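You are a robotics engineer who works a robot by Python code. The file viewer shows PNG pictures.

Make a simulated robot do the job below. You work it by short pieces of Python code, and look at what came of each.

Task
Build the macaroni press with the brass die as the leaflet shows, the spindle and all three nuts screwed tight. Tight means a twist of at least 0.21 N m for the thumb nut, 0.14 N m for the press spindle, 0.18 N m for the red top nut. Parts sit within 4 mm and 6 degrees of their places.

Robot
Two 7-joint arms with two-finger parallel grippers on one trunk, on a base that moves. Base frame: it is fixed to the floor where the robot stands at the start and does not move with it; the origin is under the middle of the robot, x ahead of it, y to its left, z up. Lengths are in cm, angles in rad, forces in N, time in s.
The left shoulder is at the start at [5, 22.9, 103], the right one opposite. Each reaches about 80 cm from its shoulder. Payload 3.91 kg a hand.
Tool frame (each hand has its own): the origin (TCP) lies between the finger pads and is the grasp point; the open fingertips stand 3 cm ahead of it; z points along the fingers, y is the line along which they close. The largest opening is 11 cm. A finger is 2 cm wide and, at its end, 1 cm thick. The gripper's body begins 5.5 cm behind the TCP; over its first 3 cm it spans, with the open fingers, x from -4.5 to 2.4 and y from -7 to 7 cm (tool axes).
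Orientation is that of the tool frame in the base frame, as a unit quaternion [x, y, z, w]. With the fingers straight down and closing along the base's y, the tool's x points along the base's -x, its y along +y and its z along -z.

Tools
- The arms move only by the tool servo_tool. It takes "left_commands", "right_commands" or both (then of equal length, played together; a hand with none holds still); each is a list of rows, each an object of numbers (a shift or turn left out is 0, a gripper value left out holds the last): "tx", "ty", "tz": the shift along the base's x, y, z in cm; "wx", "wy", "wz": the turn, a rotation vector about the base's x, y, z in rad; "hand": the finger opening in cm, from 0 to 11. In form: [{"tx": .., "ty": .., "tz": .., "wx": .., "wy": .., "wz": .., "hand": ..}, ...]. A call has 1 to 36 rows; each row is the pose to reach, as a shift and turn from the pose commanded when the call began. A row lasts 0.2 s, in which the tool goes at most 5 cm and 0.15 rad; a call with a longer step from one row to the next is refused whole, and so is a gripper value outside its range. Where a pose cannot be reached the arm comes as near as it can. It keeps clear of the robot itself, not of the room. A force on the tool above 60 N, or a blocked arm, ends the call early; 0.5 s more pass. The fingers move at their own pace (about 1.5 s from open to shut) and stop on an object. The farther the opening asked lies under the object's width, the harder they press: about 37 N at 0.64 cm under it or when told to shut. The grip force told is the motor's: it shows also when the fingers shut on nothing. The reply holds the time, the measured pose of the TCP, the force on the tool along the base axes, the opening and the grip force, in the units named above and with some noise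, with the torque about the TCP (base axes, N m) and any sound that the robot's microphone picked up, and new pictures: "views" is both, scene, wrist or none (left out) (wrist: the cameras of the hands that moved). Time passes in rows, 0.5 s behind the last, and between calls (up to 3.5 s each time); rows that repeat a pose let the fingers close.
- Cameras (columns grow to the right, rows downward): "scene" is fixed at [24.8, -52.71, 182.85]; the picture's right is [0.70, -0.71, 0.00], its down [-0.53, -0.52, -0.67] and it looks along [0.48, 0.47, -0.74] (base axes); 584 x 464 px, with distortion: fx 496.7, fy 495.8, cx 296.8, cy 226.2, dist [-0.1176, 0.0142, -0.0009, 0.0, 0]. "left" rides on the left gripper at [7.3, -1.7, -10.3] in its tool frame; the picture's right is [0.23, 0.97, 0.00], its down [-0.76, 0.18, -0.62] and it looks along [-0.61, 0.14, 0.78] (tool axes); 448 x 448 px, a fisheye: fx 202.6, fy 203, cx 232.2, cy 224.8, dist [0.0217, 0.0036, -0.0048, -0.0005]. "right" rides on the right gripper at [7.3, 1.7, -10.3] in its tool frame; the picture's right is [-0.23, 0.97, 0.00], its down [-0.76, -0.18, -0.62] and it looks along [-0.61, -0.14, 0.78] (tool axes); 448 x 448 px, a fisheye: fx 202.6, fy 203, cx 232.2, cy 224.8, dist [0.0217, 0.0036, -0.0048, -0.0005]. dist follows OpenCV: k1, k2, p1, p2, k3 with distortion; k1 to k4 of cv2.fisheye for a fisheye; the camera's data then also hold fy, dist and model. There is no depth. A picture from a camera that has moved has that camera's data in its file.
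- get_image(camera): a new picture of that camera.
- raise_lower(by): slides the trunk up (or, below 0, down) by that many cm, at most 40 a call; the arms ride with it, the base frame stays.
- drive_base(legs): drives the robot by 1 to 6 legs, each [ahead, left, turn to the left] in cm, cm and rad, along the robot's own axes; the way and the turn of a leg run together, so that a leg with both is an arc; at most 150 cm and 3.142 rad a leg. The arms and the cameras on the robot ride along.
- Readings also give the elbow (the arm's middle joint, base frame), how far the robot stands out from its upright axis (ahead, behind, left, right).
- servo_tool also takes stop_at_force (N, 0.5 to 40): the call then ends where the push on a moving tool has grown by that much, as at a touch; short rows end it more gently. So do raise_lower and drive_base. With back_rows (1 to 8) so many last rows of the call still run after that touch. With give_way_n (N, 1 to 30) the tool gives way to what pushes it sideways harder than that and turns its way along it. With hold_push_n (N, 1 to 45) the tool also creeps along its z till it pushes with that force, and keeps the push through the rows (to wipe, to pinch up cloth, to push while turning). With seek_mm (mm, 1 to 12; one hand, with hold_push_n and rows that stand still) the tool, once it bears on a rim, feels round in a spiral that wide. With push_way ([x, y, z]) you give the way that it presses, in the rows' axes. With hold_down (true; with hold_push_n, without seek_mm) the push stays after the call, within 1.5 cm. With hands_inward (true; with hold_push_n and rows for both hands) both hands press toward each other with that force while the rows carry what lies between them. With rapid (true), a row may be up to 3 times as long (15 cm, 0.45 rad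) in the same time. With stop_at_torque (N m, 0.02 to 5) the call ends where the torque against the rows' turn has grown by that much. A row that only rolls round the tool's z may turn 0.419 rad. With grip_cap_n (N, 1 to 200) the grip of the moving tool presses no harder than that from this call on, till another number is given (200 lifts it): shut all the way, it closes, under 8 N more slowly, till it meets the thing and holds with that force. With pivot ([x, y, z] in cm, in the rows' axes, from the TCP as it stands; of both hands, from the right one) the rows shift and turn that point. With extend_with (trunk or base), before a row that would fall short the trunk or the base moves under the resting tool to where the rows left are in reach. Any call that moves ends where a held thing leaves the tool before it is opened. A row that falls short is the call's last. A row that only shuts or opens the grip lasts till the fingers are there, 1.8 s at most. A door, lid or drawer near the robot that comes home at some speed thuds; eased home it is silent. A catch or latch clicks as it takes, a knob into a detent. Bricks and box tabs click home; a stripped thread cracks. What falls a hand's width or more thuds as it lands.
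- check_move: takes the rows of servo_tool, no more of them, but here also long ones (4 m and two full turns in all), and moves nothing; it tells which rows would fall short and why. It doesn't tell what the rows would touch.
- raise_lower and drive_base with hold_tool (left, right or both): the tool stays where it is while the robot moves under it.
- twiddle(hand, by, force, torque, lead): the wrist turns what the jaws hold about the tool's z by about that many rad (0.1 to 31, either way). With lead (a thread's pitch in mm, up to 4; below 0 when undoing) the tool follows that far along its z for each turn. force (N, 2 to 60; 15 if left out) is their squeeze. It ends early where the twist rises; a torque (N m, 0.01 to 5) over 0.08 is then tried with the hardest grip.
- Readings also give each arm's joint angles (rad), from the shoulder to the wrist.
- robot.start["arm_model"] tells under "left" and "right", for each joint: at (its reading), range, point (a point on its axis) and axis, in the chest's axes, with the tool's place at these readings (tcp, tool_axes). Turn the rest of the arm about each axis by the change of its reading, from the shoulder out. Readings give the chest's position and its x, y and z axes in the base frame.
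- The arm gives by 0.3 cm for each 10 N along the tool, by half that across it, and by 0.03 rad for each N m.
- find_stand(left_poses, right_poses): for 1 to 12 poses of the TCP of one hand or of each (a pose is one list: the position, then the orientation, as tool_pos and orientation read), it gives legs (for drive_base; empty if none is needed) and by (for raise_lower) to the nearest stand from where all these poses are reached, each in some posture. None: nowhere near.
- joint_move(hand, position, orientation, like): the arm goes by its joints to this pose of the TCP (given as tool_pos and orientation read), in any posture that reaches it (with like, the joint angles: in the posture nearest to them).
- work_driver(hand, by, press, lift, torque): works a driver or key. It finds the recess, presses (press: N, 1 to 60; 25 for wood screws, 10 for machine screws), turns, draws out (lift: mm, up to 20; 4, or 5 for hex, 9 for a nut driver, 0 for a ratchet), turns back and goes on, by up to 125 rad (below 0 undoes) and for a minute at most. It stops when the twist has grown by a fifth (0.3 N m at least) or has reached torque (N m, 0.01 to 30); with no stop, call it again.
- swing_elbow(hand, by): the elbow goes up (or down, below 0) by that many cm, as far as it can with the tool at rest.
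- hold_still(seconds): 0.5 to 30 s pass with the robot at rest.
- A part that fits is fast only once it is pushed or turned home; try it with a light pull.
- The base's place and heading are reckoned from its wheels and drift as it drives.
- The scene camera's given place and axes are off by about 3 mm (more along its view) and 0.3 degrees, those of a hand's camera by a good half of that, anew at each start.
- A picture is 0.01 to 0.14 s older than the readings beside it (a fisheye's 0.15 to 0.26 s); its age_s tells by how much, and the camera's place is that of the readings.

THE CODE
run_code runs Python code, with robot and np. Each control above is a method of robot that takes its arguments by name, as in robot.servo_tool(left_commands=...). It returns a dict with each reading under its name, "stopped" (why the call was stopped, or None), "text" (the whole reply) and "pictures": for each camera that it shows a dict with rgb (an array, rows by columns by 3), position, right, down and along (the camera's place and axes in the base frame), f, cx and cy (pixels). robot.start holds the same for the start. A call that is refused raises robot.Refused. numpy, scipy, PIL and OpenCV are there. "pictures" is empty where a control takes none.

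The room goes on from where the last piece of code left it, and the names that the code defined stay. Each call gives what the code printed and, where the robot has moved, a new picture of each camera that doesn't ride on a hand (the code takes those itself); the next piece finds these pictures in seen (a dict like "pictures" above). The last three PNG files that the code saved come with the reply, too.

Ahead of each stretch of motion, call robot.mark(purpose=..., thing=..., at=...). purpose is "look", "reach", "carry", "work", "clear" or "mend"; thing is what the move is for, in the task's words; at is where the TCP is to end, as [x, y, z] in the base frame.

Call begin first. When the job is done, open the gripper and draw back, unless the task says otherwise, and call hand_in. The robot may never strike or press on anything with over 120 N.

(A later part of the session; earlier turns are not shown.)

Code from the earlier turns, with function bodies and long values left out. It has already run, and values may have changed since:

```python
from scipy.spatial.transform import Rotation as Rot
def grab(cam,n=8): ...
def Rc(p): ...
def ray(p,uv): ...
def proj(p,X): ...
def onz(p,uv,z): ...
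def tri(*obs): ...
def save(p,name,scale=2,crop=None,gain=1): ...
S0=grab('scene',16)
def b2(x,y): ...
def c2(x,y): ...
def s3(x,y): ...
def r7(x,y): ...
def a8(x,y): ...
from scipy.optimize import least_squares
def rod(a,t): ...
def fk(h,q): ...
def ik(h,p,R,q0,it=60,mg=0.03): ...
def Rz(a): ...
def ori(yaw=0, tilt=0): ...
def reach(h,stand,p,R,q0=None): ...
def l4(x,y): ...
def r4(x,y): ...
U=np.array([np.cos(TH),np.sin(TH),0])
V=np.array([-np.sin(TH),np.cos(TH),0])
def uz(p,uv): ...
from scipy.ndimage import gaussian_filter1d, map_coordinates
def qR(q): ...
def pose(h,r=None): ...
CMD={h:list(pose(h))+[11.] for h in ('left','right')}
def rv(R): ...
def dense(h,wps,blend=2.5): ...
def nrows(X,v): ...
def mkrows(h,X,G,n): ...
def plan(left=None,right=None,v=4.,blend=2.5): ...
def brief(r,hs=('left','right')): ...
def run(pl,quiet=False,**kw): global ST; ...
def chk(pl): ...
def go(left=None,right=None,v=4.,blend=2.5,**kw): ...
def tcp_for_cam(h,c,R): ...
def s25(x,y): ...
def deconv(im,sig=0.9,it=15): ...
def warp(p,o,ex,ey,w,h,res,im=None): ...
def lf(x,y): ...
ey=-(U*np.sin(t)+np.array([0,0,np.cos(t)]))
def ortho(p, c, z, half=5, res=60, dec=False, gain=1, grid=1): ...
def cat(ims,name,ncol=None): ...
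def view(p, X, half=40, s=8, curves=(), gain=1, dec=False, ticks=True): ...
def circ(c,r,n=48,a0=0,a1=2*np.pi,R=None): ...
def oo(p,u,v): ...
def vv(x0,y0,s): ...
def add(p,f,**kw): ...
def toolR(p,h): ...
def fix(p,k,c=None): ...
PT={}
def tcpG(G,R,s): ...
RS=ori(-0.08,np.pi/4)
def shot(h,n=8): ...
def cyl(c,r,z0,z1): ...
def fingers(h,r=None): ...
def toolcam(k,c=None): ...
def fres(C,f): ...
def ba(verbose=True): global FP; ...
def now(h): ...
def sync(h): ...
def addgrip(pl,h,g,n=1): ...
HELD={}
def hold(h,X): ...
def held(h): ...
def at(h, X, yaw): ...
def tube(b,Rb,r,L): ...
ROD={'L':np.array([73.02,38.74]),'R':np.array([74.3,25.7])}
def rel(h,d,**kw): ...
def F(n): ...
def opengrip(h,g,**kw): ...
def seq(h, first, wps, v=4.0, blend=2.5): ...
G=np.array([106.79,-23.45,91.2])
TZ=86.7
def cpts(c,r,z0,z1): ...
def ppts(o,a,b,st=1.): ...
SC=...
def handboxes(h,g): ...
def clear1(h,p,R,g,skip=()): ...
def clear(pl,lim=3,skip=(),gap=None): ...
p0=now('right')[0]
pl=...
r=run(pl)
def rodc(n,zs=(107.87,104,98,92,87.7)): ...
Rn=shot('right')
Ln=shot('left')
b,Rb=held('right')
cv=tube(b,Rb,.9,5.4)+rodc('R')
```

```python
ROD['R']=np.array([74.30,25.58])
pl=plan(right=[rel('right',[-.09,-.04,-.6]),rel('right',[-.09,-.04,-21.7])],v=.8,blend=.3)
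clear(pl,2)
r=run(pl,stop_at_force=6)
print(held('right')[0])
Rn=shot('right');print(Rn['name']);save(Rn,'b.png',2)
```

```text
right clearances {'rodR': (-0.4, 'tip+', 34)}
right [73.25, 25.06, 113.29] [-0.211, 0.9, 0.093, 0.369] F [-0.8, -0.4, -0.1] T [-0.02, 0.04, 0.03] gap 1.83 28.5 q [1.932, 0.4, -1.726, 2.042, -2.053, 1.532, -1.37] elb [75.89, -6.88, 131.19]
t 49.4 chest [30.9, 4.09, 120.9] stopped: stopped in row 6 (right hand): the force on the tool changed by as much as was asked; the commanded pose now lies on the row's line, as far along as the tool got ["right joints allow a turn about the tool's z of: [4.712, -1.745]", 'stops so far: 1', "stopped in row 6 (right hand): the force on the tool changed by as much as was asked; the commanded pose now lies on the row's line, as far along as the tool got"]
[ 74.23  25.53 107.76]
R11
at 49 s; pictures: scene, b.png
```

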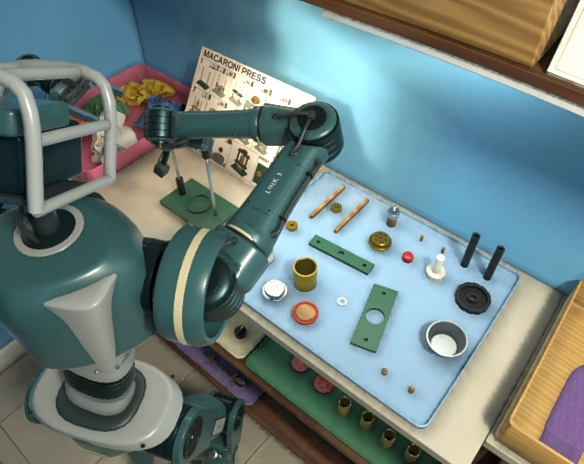

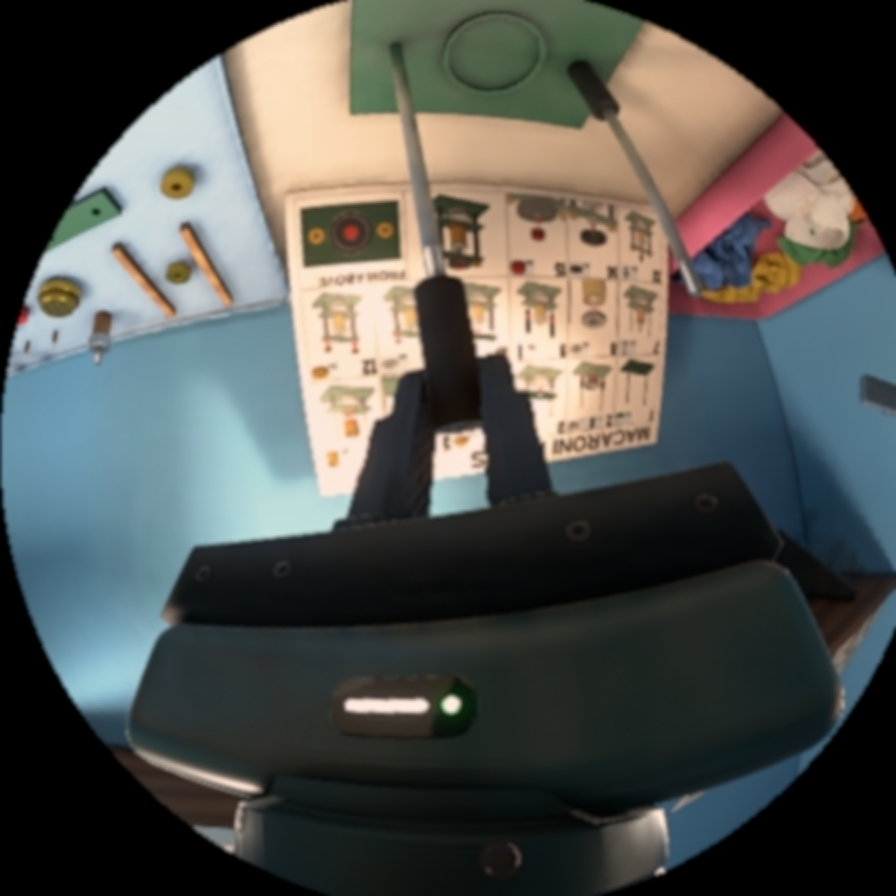

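```python
Rn=shot('right',16);Ln=shot('left',24);print(Rn['name'],Ln['name'])
b,Rb=held('right');print(b,np.degrees(rv(Rb)))
cv=tube(b,Rb,.9,5.4)+rodc('R',(107.87,106,104,102))
cat([view(Rn,b,(25,45),14,cv,gain=1.1),view(Ln,b,(18,24),26,cv,gain=1.2)],'a.png')
```

```text
R12 L8
[ 74.23  25.53 107.76] [ 0.07  0.36 31.52]
view origin 194 97 scale 14
view origin 181 114 scale 26
at 49 s; pictures: a.png
```

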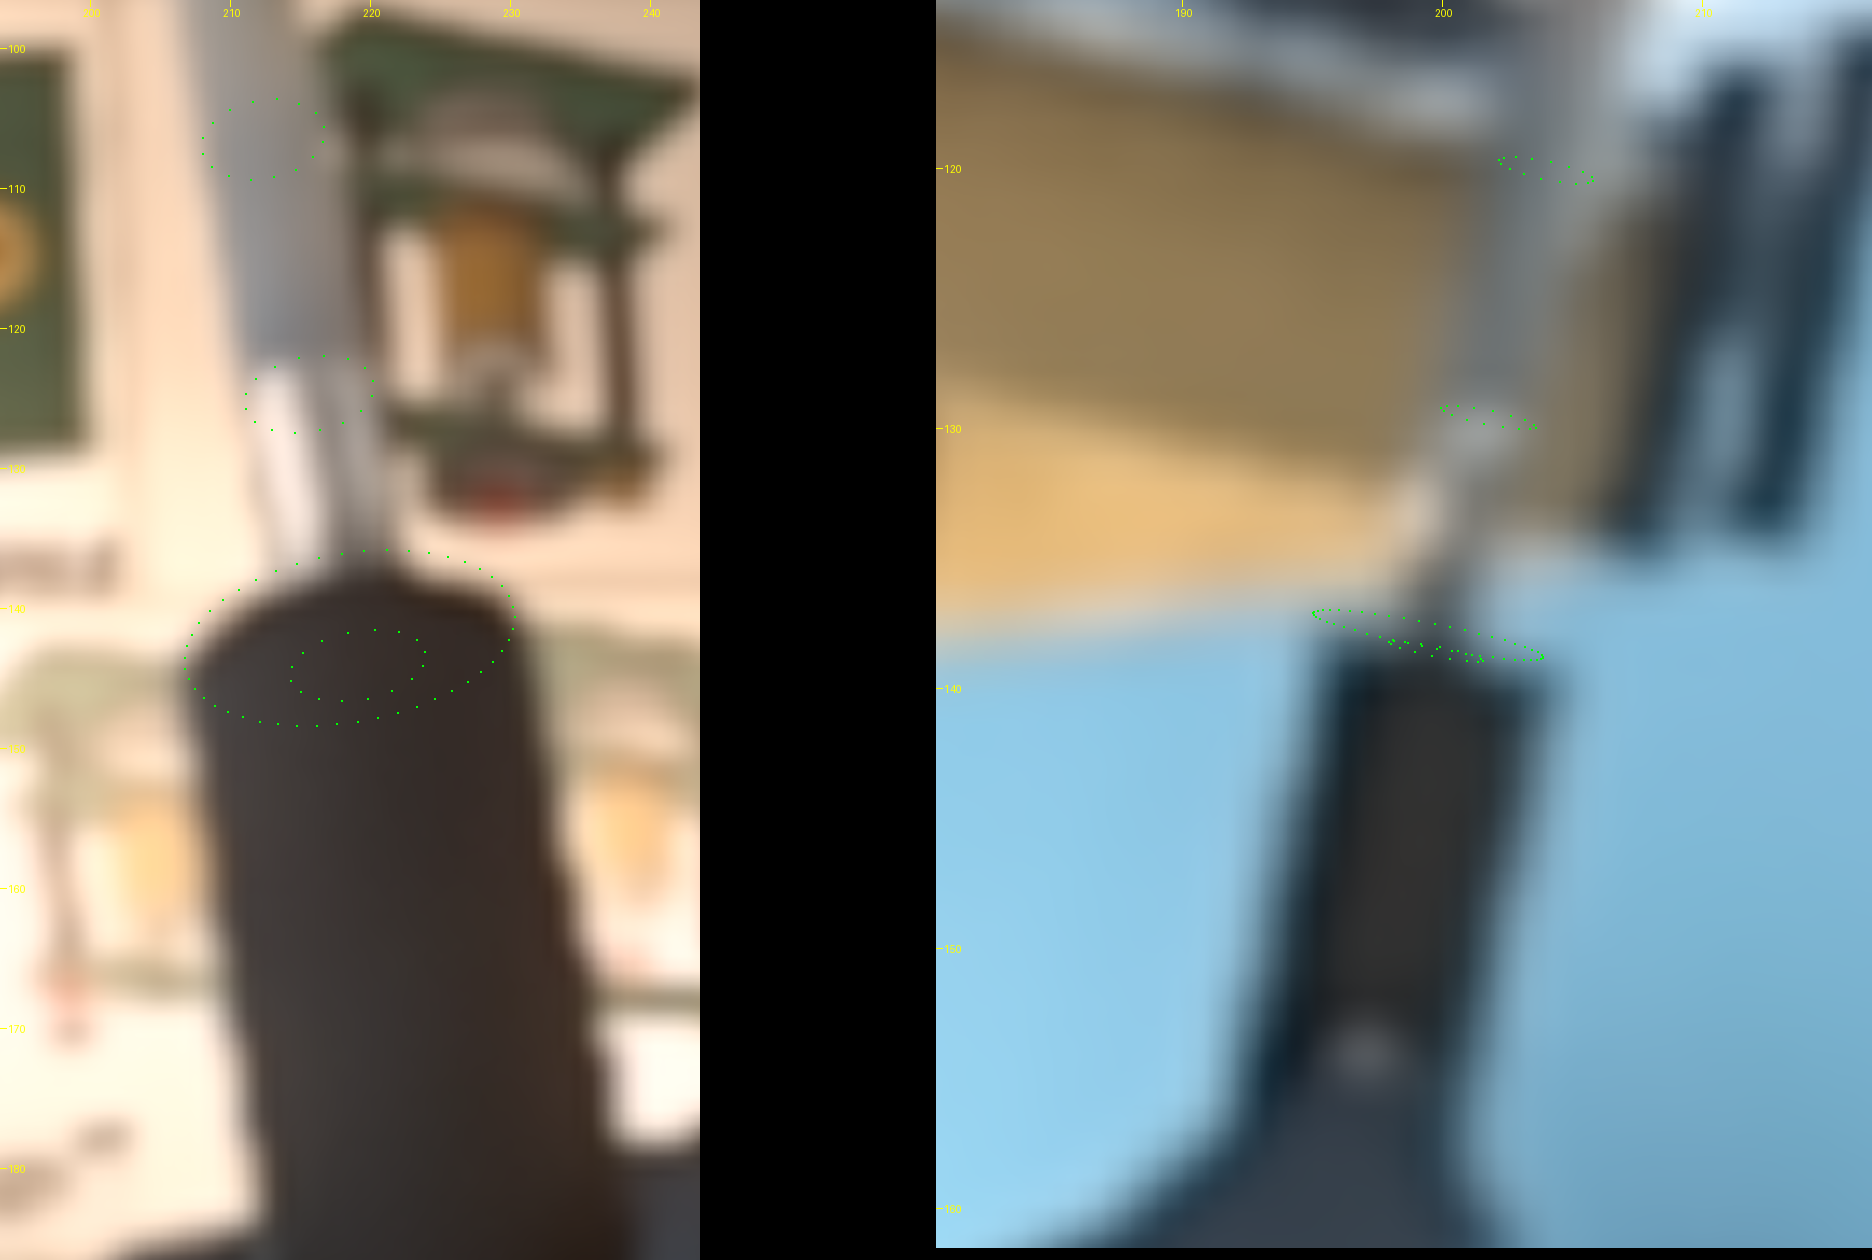

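```python
robot.mark(purpose='work',thing='second short sleeve',at=[73.2,25.0,93.4])
r=run({'right_commands':[dict(tx=-.09,ty=-.04)]*3},hold_push_n=6,seek_mm=3,push_way=[0,0,-1])
print(held('right')[0])
```

```text
right [73.07, 25.16, 105.41] [-0.211, 0.9, 0.093, 0.369] F [-0.8, 2.9, -0.5] T [0.0, 0.05, 0.03] gap 1.83 28.9 q [1.792, 0.372, -1.857, 2.065, -2.255, 1.485, -1.248] elb [76.98, -5.64, 126.95]
t 61.5 chest [30.89, 4.11, 120.9] stopped: None ['left_mean force: [-0.03, -0.03, -0.05]', 'right_mean force: [-0.98, 1.32, 0.33]', "right joints allow a turn about the tool's z of: [4.887, -2.269]", 'stops so far: 1']
[74.12 25.5  99.76]
at 62 s; pictures: scene
```

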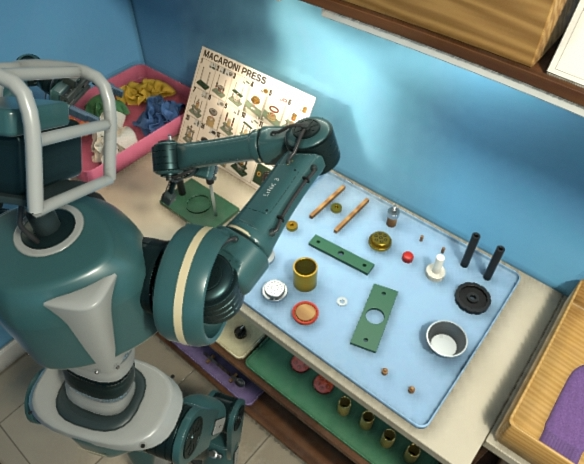

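```python
robot.mark(purpose='carry',thing='second short sleeve',at=[73.1,25.1,93.4])
pl=plan(right=[rel('right',[-.02,.05,-1]),rel('right',[-.02,.05,-12.4])],v=.8,blend=.3)
r=run(pl,stop_at_force=6)
print(held('right')[0])
Rn=shot('right');print(Rn['name']);save(Rn,'b.png',2)
Sf=fix(S0,'S')
cv=[circ([*PT['pan'][:2],z],r_,90) for z,r_ in[(89.67,4.4),(86.7,2.95)]]
cat([view(Sf,PT['pan'],30,12,cv,dec=True),view(F('R2'),PT['pan'],20,18,cv,dec=True),view(F('R3'),(40,100),40,9,cv),view(F('R8'),(40,160),40,9,cv)],'a.png',2)
```

```text
right [72.98, 25.23, 93.31] [-0.21, 0.901, 0.092, 0.369] F [-0.5, 0.3, 1.0] T [0.0, 0.02, 0.0] gap 1.83 28.8 q [1.562, 0.302, -2.039, 1.953, -2.541, 1.405, -1.108] elb [76.96, -3.49, 120.05]
t 67.5 chest [30.9, 4.08, 120.89] stopped: stopped in row 20 (right hand): the force on the tool changed by as much as was asked; the commanded pose now lies on the row's line, as far along as the tool got ["right joints allow a turn about the tool's z of: [4.538, -2.443]", 'stops so far: 1', "stopped in row 20 (right hand): the force on the tool changed by as much as was asked; the commanded pose now lies on the row's line, as far along as the tool got"]
[74.12 25.67 87.66]
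R13
view origin 417 308 scale 12
view origin 45 106 scale 18
view origin 0 60 scale 9
view origin 0 120 scale 9
at 67 s; pictures: scene, b.png, a.png
```

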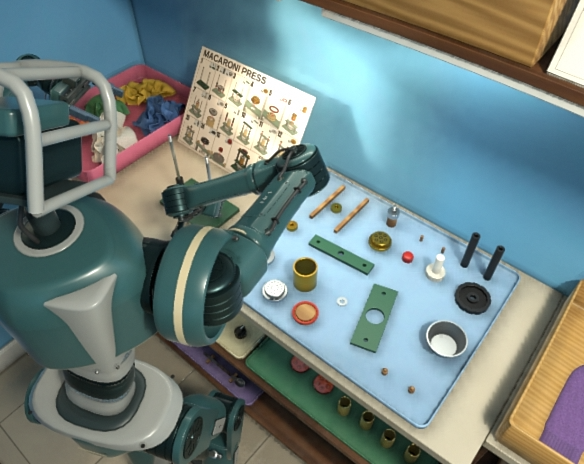

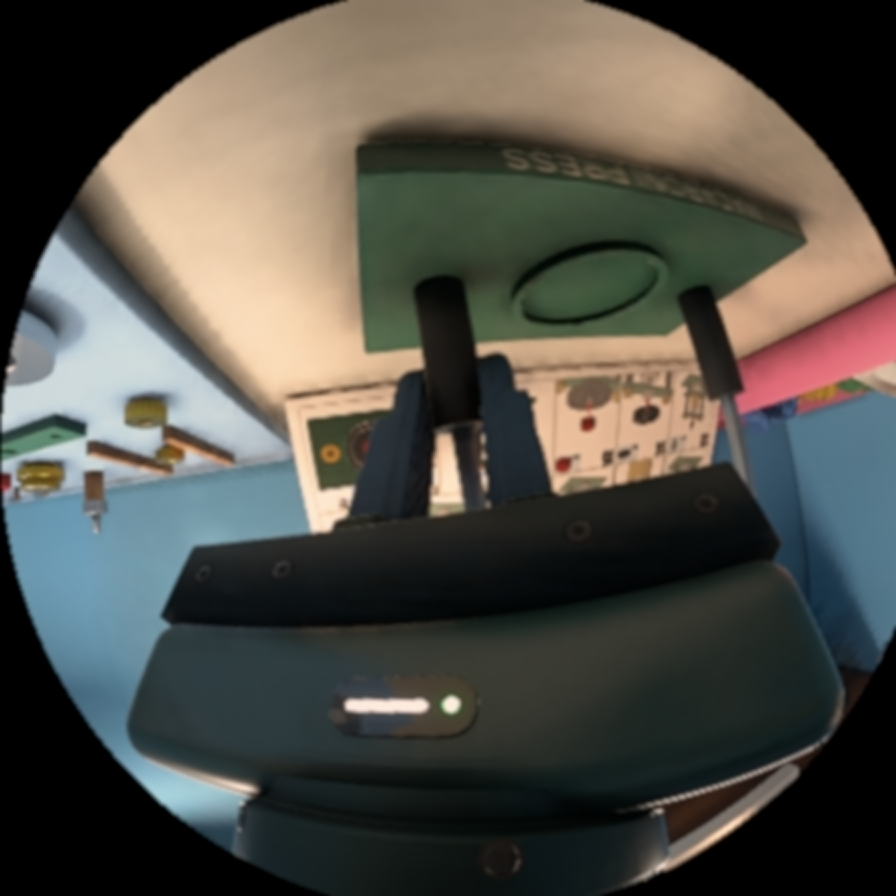

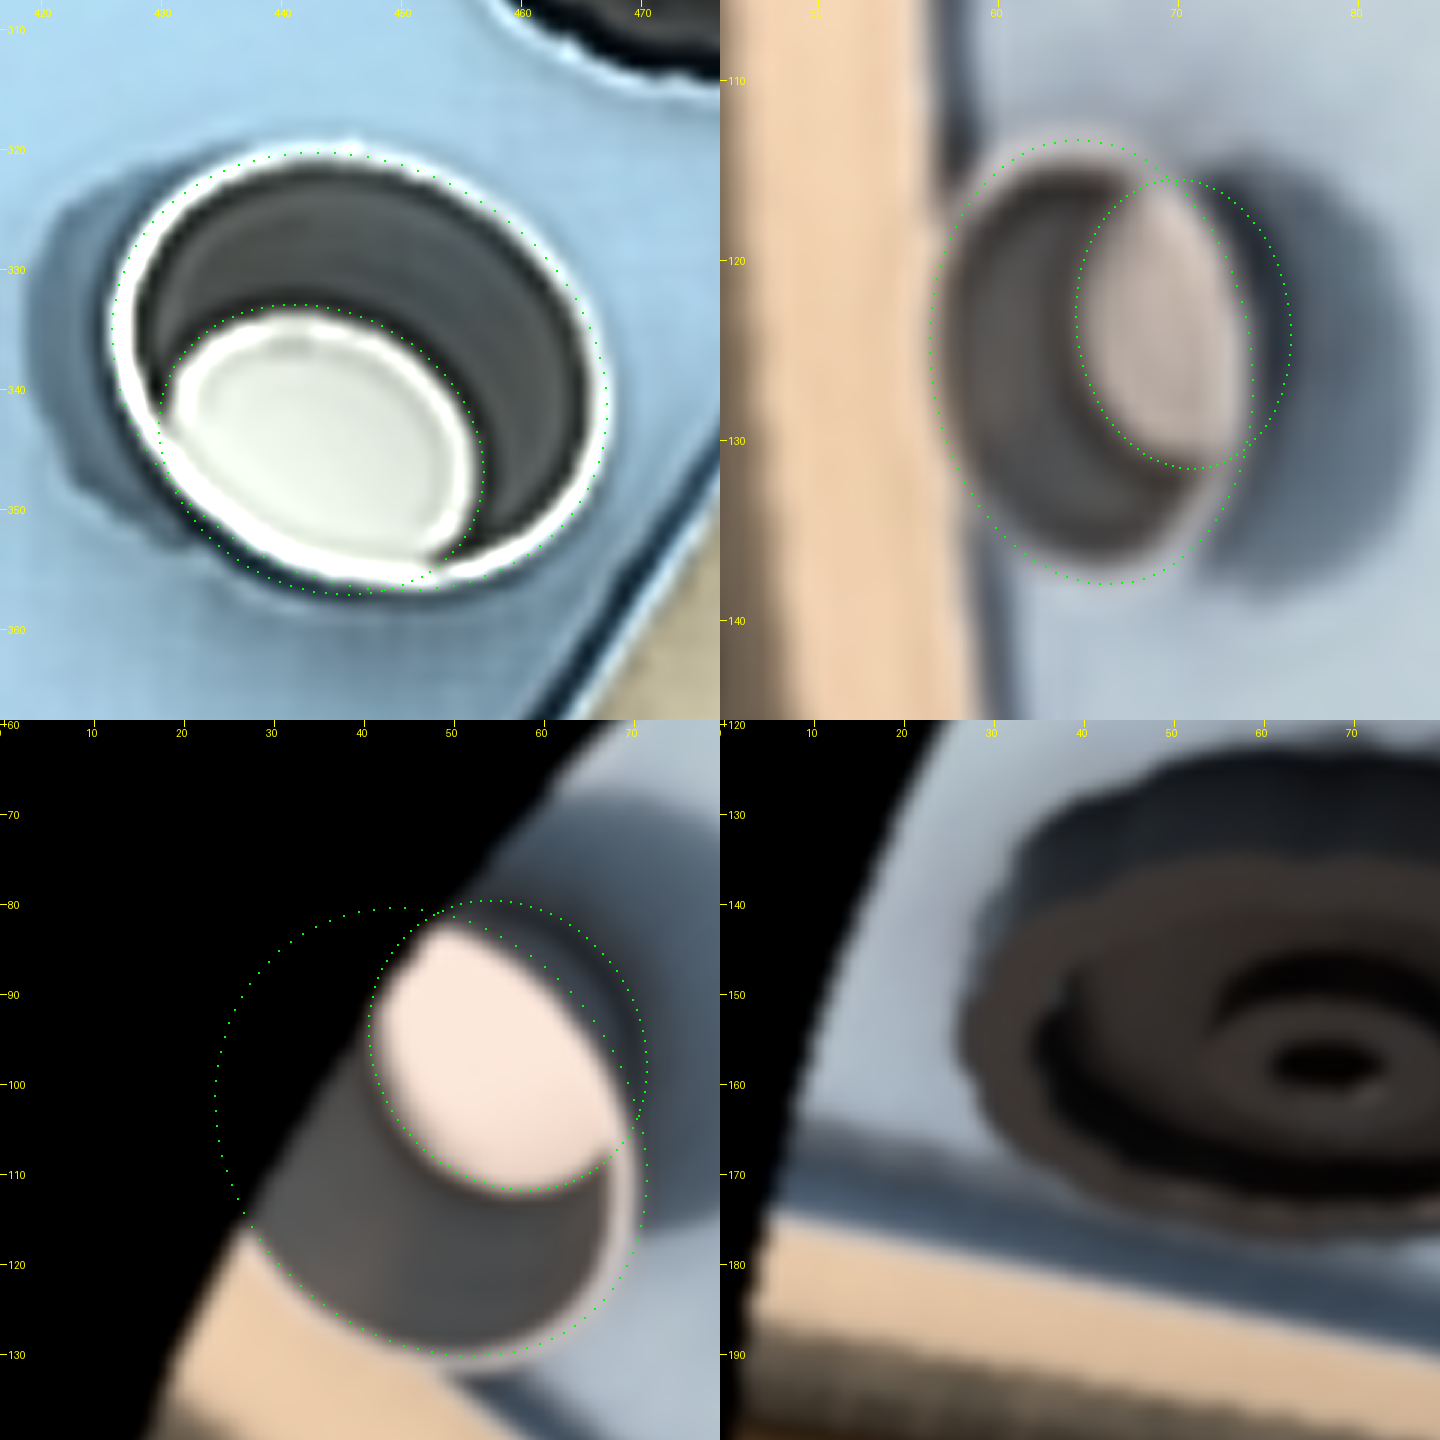

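```python
SC['slR']=cpts(ROD['R'],.9,87.7,93.15);SC['pan']=cpts(PT['pan'],4.45,89,89.75)
sync('right');p,R=now('right')
RP=ori(-.2,0);PAN=np.array([85.12,-38.53])
pl=seq('right',3.7,[(p-7*R[:,2],None),([68,14,106],ori(.4,.7)),([78,-15,106],ori(.05,.3),8),([*PAN,103],RP,11),([*PAN,97],RP,11)],v=4.5)
clear(pl,4);chk(pl)
```

```text
right clearances {'slR': (0.8, 'tip-', 1), 'rodR': (1.4, 'tip-', 1), 'base': (2.9, 'tip-', 1)}
24 rows: right hand would fall short: row 8, 9, 10, 11, 12, 13, 14, 15, 16, 17, 18, 19, 20, 21, 22, 23, 24 (row 8: joint 4 at its end (1 is at the shoulder); short by 0.5 cm and 0.0 rad; another posture of the arm reaches the last pose; with extend_with the robot looks for a place from which the rows are in reach)
at 67 s; pictures: scene
```

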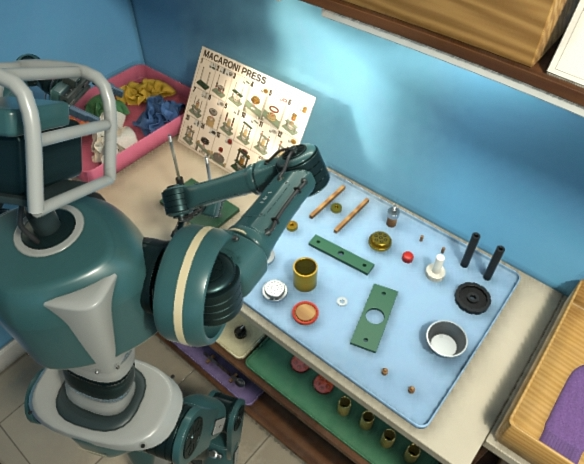

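```python
pl=seq('right',3.7,[(p-7*R[:,2],None),([72,14,103],ori(.45,.6)),([83,0,103],ori(.25,.3),6),([87,-20,103],ori(0,.1),9),([*PAN,101],RP,11),([*PAN,97],RP,11)],v=4.5)
clear(pl,4);chk(pl)
```

```text
right clearances {'slR': (0.8, 'tip-', 1), 'rodR': (1.4, 'tip-', 1), 'base': (2.9, 'tip-', 1)}
23 rows: every row is in reach
at 67 s; pictures: scene
```

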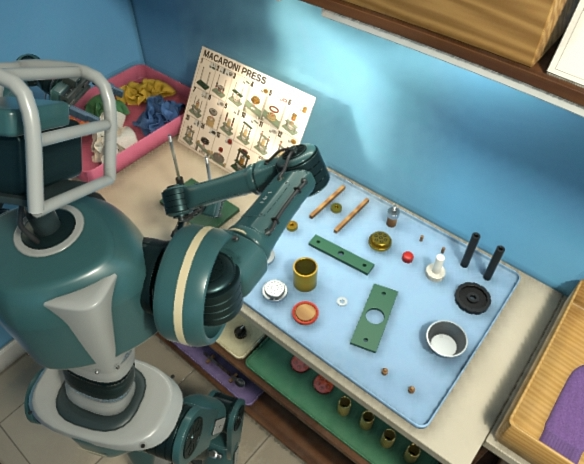

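```python
robot.mark(purpose='reach',thing='pan',at=[85.1,-38.5,91.4])
r=run(pl)
Rn=shot('right');print(Rn['name'])
cv=[circ([*PAN,z],r_,90) for z,r_ in[(89.72,4.45),(86.85,2.85)]]
view(Rn,PT['pan'],(90,70),8,cv).save('a.png');save(Rn,'b.png',2.5)
```

```text
right [84.99, -38.69, 97.08] [0.099, 0.995, -0.003, -0.001] F [0.3, -0.6, -0.3] T [0.01, 0.02, 0.02] gap 10.79 0.1 q [1.909, 1.95, -1.902, 1.569, -1.698, 1.559, -2.747] elb [55.11, -42.81, 116.76]
t 72.8 chest [30.84, 4.08, 120.72] stopped: None ["right joints allow a turn about the tool's z of: [5.76, -0.175]", 'stops so far: 1']
R14
view origin 142 97 scale 8
at 73 s; pictures: scene, a.png, b.png
```

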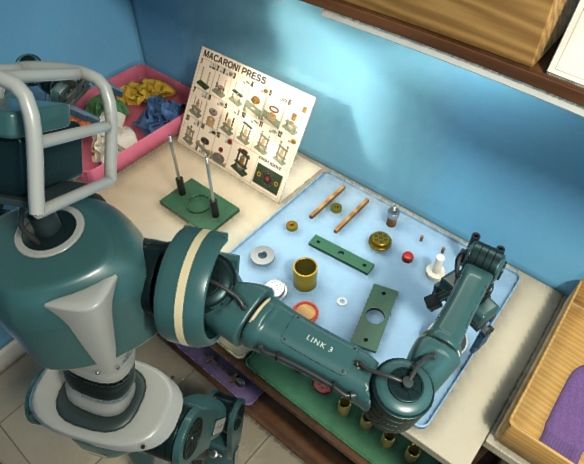

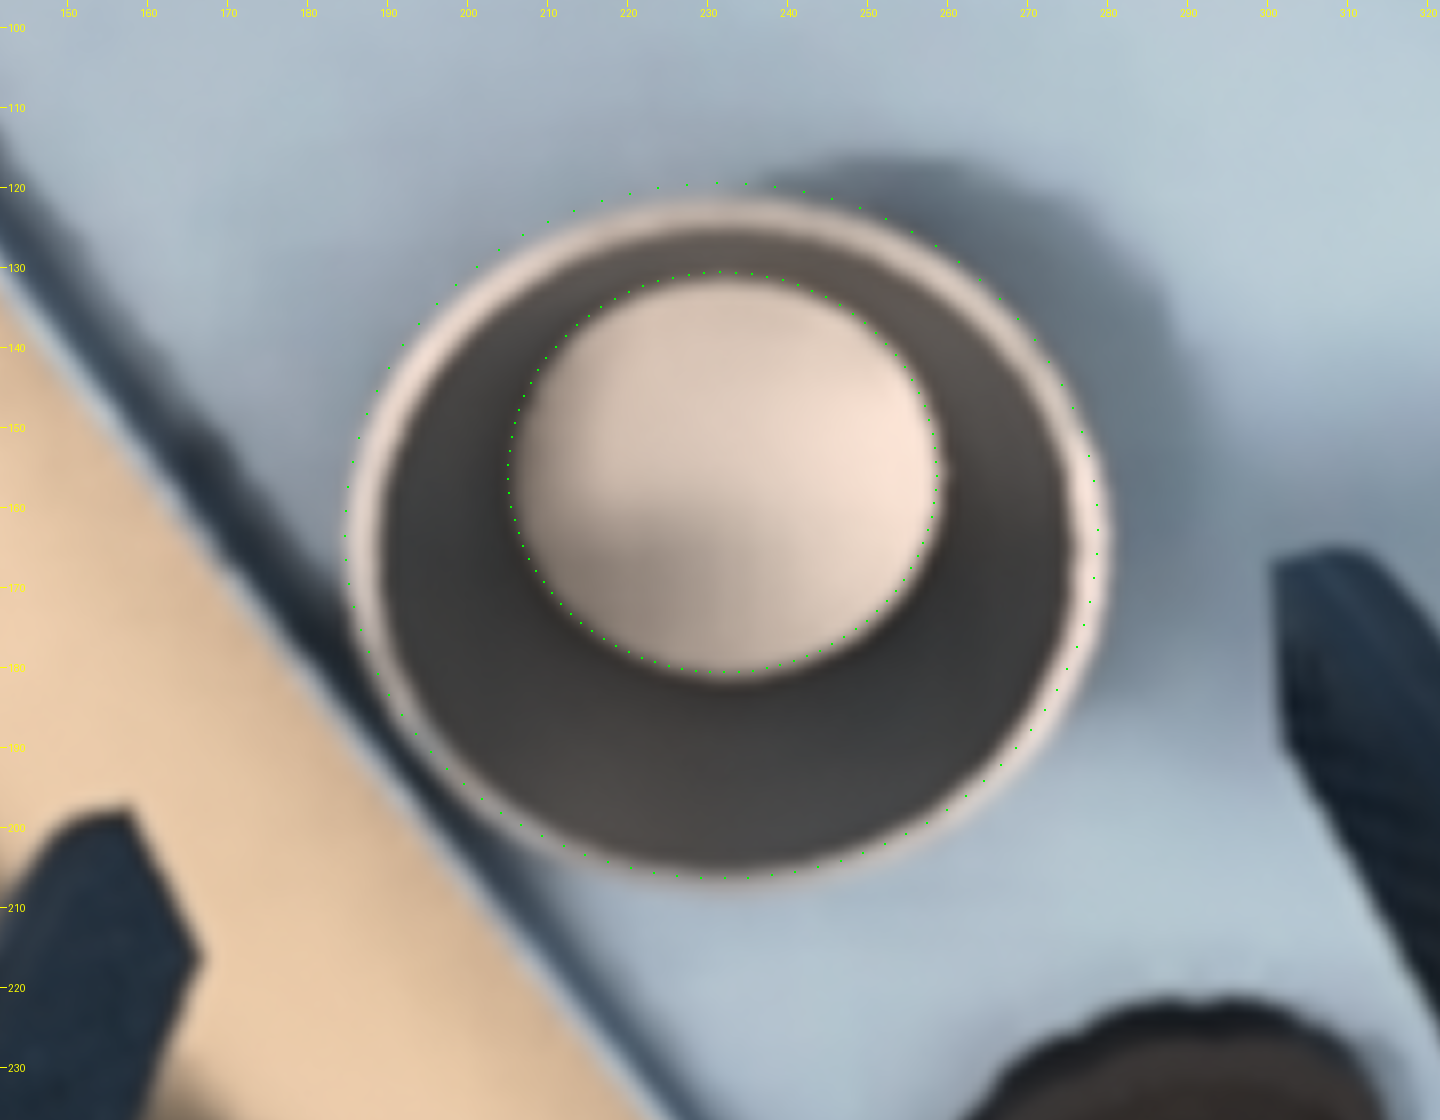

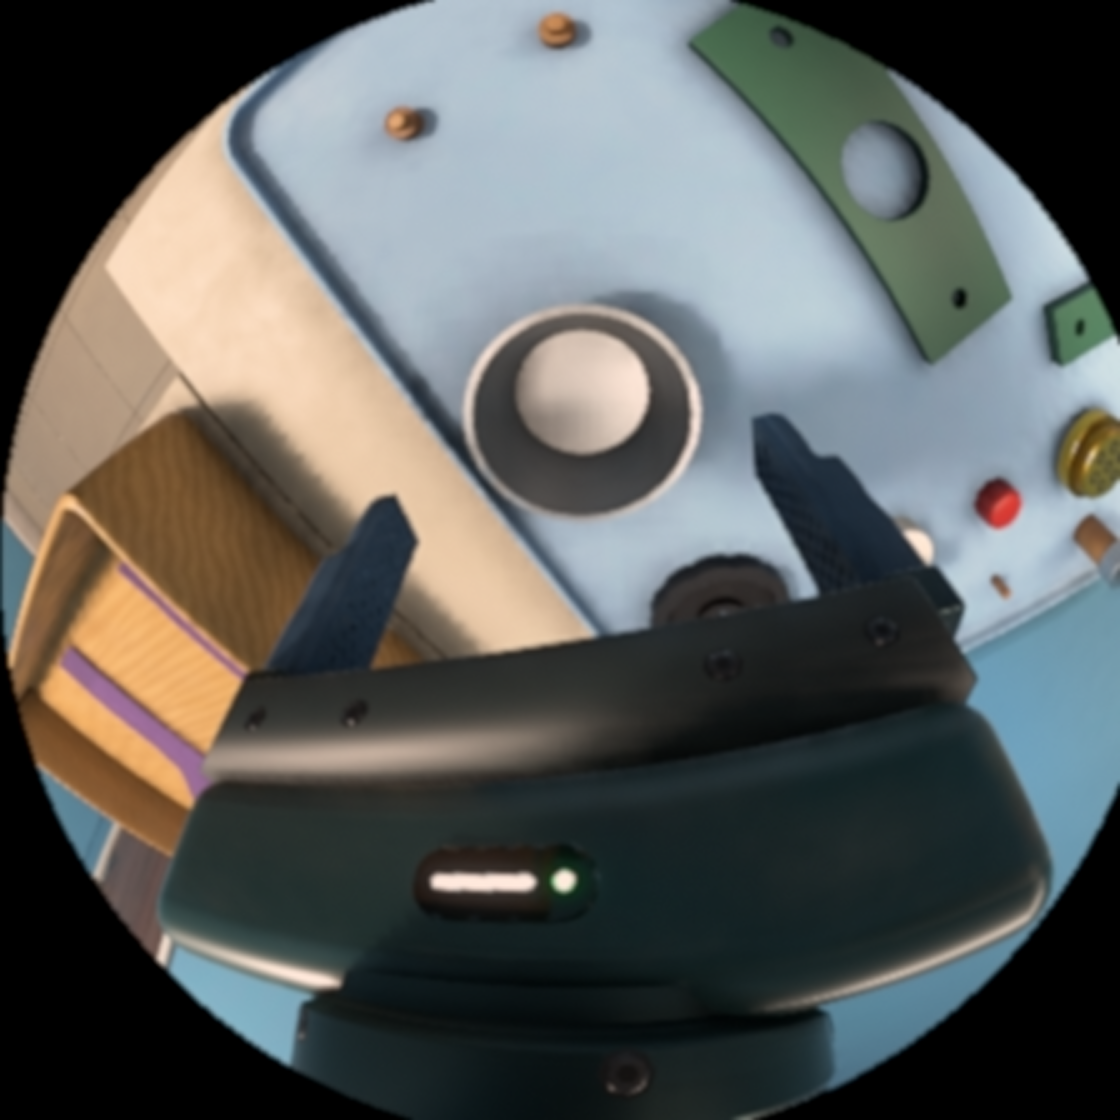

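```python
def samp(p,X):
    uv=proj(p,X);return np.stack([map_coordinates(p['rgb'][...,c],[uv[...,1],uv[...,0]],order=1) for c in range(3)],-1)
def fitc(ps,c,r,free='xy',w=.3,arc=None,sign=0,n=72,show=True,Rm=None):
    # fits a level circle (x,y,z,r) to edges in one or more pictures; sign=+1: brighter outside
    if isinstance(ps,dict): ps=[ps]
    x=np.array([c[0],c[1],c[2],r],float);idx=['xyzr'.index(k) for k in free]
    for it in range(3):
        E=[]
        for p in ps:
            v=p['position'][:2]-x[:2];a0=np.arctan2(v[1],v[0])   # arcs are told from the side facing the camera
            t=a0+(np.linspace(0,2*np.pi,n,endpoint=False) if arc is None else np.radians(np.concatenate([np.linspace(a,b,max(4,int(n*(b-a)/360))) for a,b in arc])))
            e=np.c_[np.cos(t),np.sin(t),0*t];ww=w if it==0 else w*.7;s=np.linspace(-ww,ww,41)
            X=x[:3]+e[:,None]*(x[3]+s)[None,:,None];I=gaussian_filter1d(samp(p,X),2,axis=1)
            g=np.gradient(I,axis=1);g=np.linalg.norm(g,axis=2) if sign==0 else sign*g.sum(2)
            k=g.argmax(1);ok=(k>1)&(k<39)&(g.max(1)>0.25*np.median(g.max(1)))
            E.append((p,ray(p,proj(p,X[np.arange(len(t)),k][ok]))))
        def res(y):
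            xx=x.copy();xx[idx]=y;o=[]
            for p,d in E:
                P=p['position']+d*((xx[2]-p['position'][2])/d[:,2])[:,None];o.append(np.hypot(*(P[:,:2]-xx[:2]).T)-xx[3])
            return np.concatenate(o)
        s_=least_squares(res,x[idx],loss='cauchy',f_scale=.03);x[idx]=s_.x
    if show: print('circle',np.round(x,3).tolist(),'n',len(s_.fun),'mad',round(float(np.median(np.abs(s_.fun))),3))
    return x
a=fitc(Rn,[*PAN,89.75],4.15,'xyr',sign=1);b=fitc(Rn,[*PAN,86.85],2.85,'xyr',sign=-1)
PAN=(a[:2]+b[:2])/2
sync('right')
pl=addgrip(plan(right=[([*PAN,91.4],RP,10.6)],v=2),'right',0)
r=run(pl,grip_cap_n=20)
Rn=shot('right');print(Rn['name'],now('right')[0])
a=fitc(Rn,[*PAN,89.75],4.15,'xyr',sign=1);b=fitc(Rn,[*PAN,86.85],2.85,'xyr',sign=-1)
save(Rn,'b.png',2)
```

```text
circle [85.319, -38.554, 89.75, 4.141] n 72 mad 0.008
circle [85.219, -38.486, 86.85, 2.837] n 72 mad 0.015
right [85.27, -38.42, 91.35] [0.102, 0.995, 0.001, 0.001] F [0.1, -0.8, 0.1] T [0.01, -0.03, 0.0] gap 8.52 18.6 q [1.943, 1.922, -2.129, 1.513, -1.686, 1.356, -2.74] elb [56.06, -42.42, 116.75]
t 75.3 chest [30.86, 4.04, 121.02] stopped: None ["right joints allow a turn about the tool's z of: [5.76, -0.175]", 'stops so far: 1']
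R15 [ 85.36 -38.59  91.29]
circle [85.271, -38.619, 89.75, 4.157] n 68 mad 0.01
circle [85.146, -38.527, 86.85, 2.789] n 72 mad 0.017
at 75 s; pictures: scene, b.png
```

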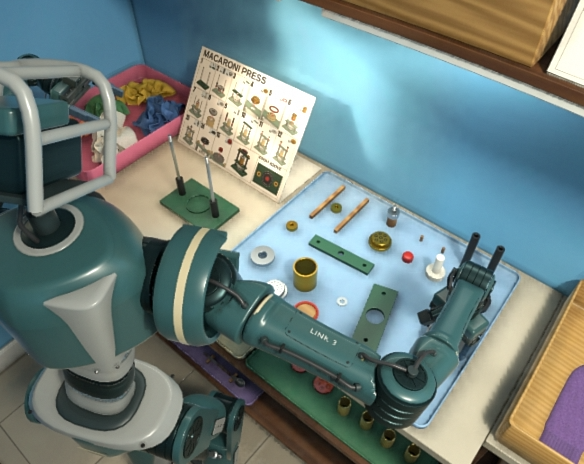

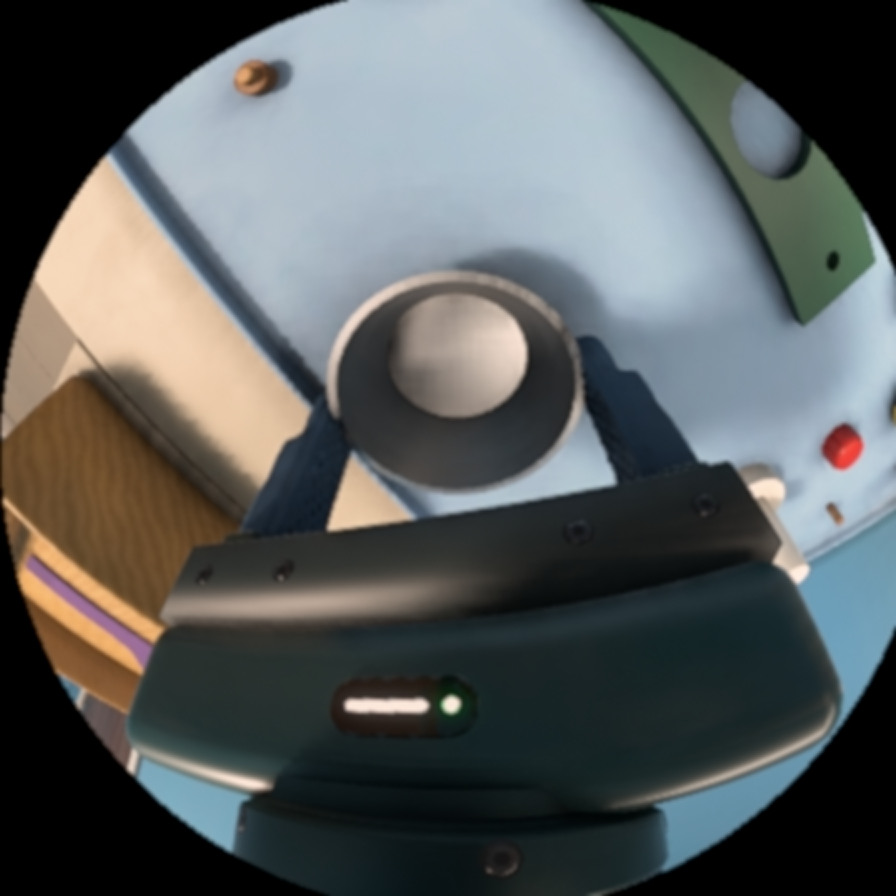

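```python
hold('right',[85.15,-38.55,TZ]);del SC['pan']
ROD['R']=np.array([74.2,25.6]);ROD['L']=np.array([72.97,38.72]);C=(ROD['L']+ROD['R'])/2;print(C)
for n in 'LR': SC['rod'+n]=cpts(ROD[n],.4,87.7,107.9);SC['sl'+n]=cpts(ROD[n],.9,87.7,93.15)
p0=now('right')[0];Y=1.15
pl=plan(right=[(p0+[0,0,9],None),at('right',[84,-8,106],.45),at('right',[78,16,113],.95),at('right',[*C,113],Y),at('right',[*C,105],Y),at('right',[*C,92],Y)],blend=2)
clear(pl,3,gap=8.5);chk(pl)
def heldclear(h,pl,pts,lim=3,skip=()):
    # pts: the held part's surface, as offsets from the held point in the world axes at the grasp
    from scipy.spatial import cKDTree
    p,R,g=CMD[h];T=HELD[h][0]+pts@HELD[h][1].T;best={};last=np.zeros(6);tr=cKDTree(T)
    for i,row in enumerate(pl[h+'_commands']):
        x=np.array([row.get(a,0) for a in('tx','ty','tz','wx','wy','wz')])
        for f in(.33,.67,1):
            y=last+(x-last)*f;Ri=Rot.from_rotvec(y[3:]).as_matrix()@R
            for n,P in SC.items():
                if n in skip: continue
                d=tr.query((P-p-y[:3])@Ri,distance_upper_bound=lim)[0].min()
                if d<lim and(n not in best or d<best[n][0]): best[n]=(round(float(d),1),i+1)
        last=x
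    print('held clearances',best)
heldclear('right',pl,cpts([0,0],4.35,0,3.3))
```

```text
[73.59 32.16]
right clearances {'rodL': (1.3, 'wrist', 33), 'rodR': (1.6, 'wrist', 33), 'table': (2.3, 'tip-', 1), 'slL': (2.9, 'tip+', 33)}
33 rows: every row is in reach
held clearances {'table': (0.7, 1), 'rodR': (1.8, 27), 'rodL': (1.8, 27), 'slL': (1.3, 33), 'slR': (1.3, 33)}
at 75 s; pictures: scene
```

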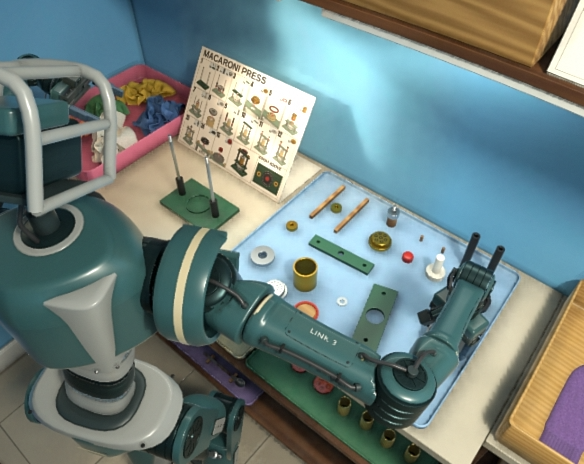

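```python
robot.mark(purpose='carry',thing='pan',at=[73.6,32.2,92.4])
r=run(pl)
Rn=shot('right');Ln=shot('left');print(Rn['name'],Ln['name'])
b,Rb=held('right');print(b,np.degrees(rv(Rb)))
view(Ln,(225,100),(85,95),6,[circ(b,3),circ(b+[0,0,3.3],4.35),circ([*C,88.05],3.1)],gain=1.5).rotate(180).save('a.png');save(Rn,'b.png',2)
```

```text
right [73.55, 32.54, 96.39] [-0.453, 0.892, 0.003, -0.002] F [0.7, 0.0, -1.6] T [0.02, 0.04, -0.02] gap 8.52 17.7 q [1.611, 0.084, -1.833, 1.194, -1.433, 1.34, -2.435] elb [73.81, 3.17, 121.93]
t 82.3 chest [30.89, 4.01, 121.06] stopped: None ["right joints allow a turn about the tool's z of: [5.76, -0.524]", 'stops so far: 1']
R16 L9
[73.55 32.24 91.91] [ 0.29  0.08 65.53]
view origin 140 5 scale 6
at 82 s; pictures: scene, a.png, b.png
```

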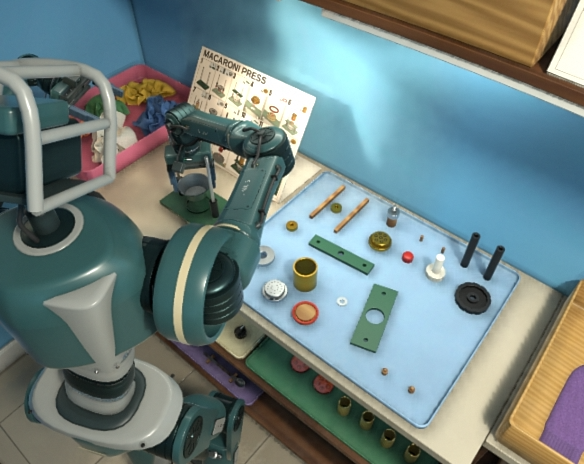

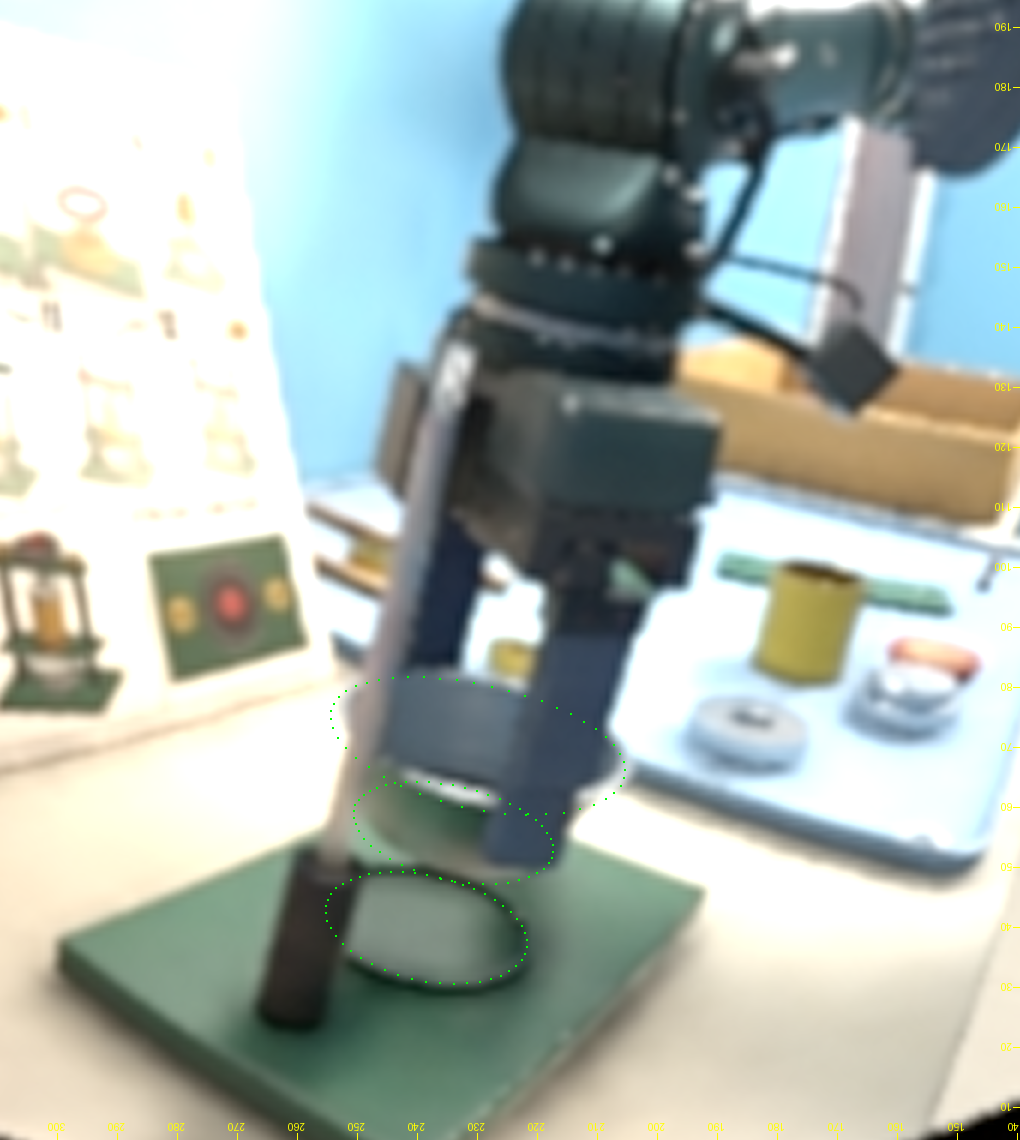

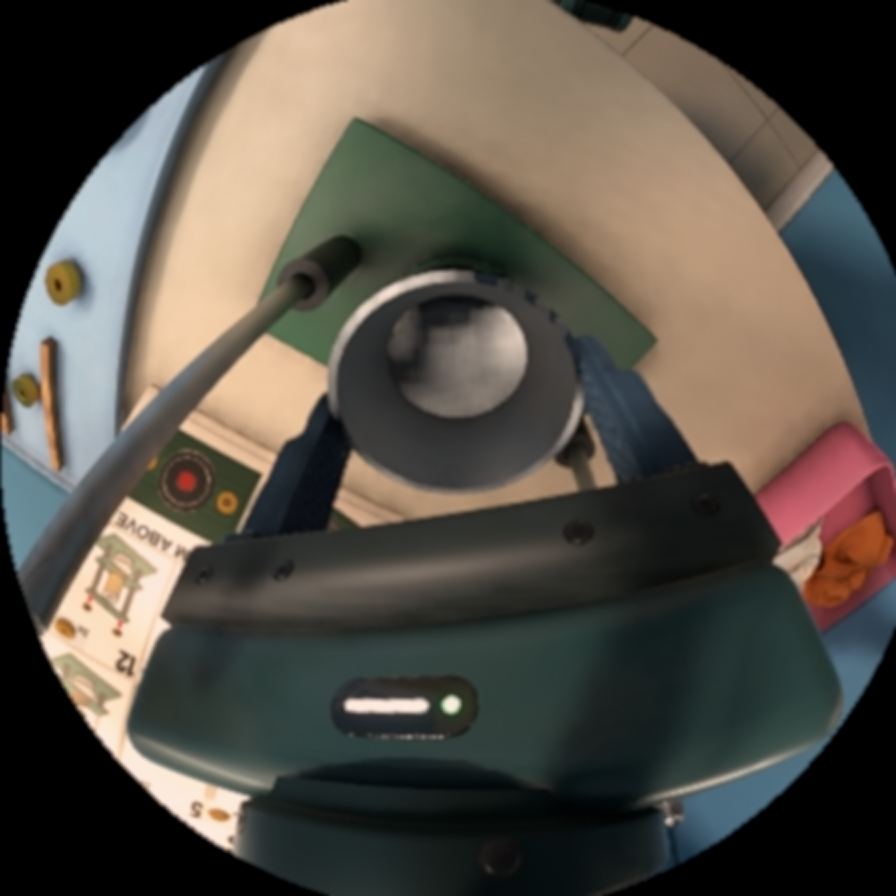

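```python
cv=[circ([*ROD[n],z],.9) for n in'LR' for z in(87.75,93.15)]+[circ([*C,88.05],3.45,90)]
view(Rn,(225,170),(95,70),8,cv,gain=1.8).save('a.png')
a=fitc(Rn,[*ROD['R'],93.15],.9,'xyr',w=.25,arc=[(70,290)])
```

```text
view origin 130 100 scale 8
circle [74.247, 25.472, 93.15, 0.743] n 38 mad 0.021
at 82 s; pictures: a.png
```

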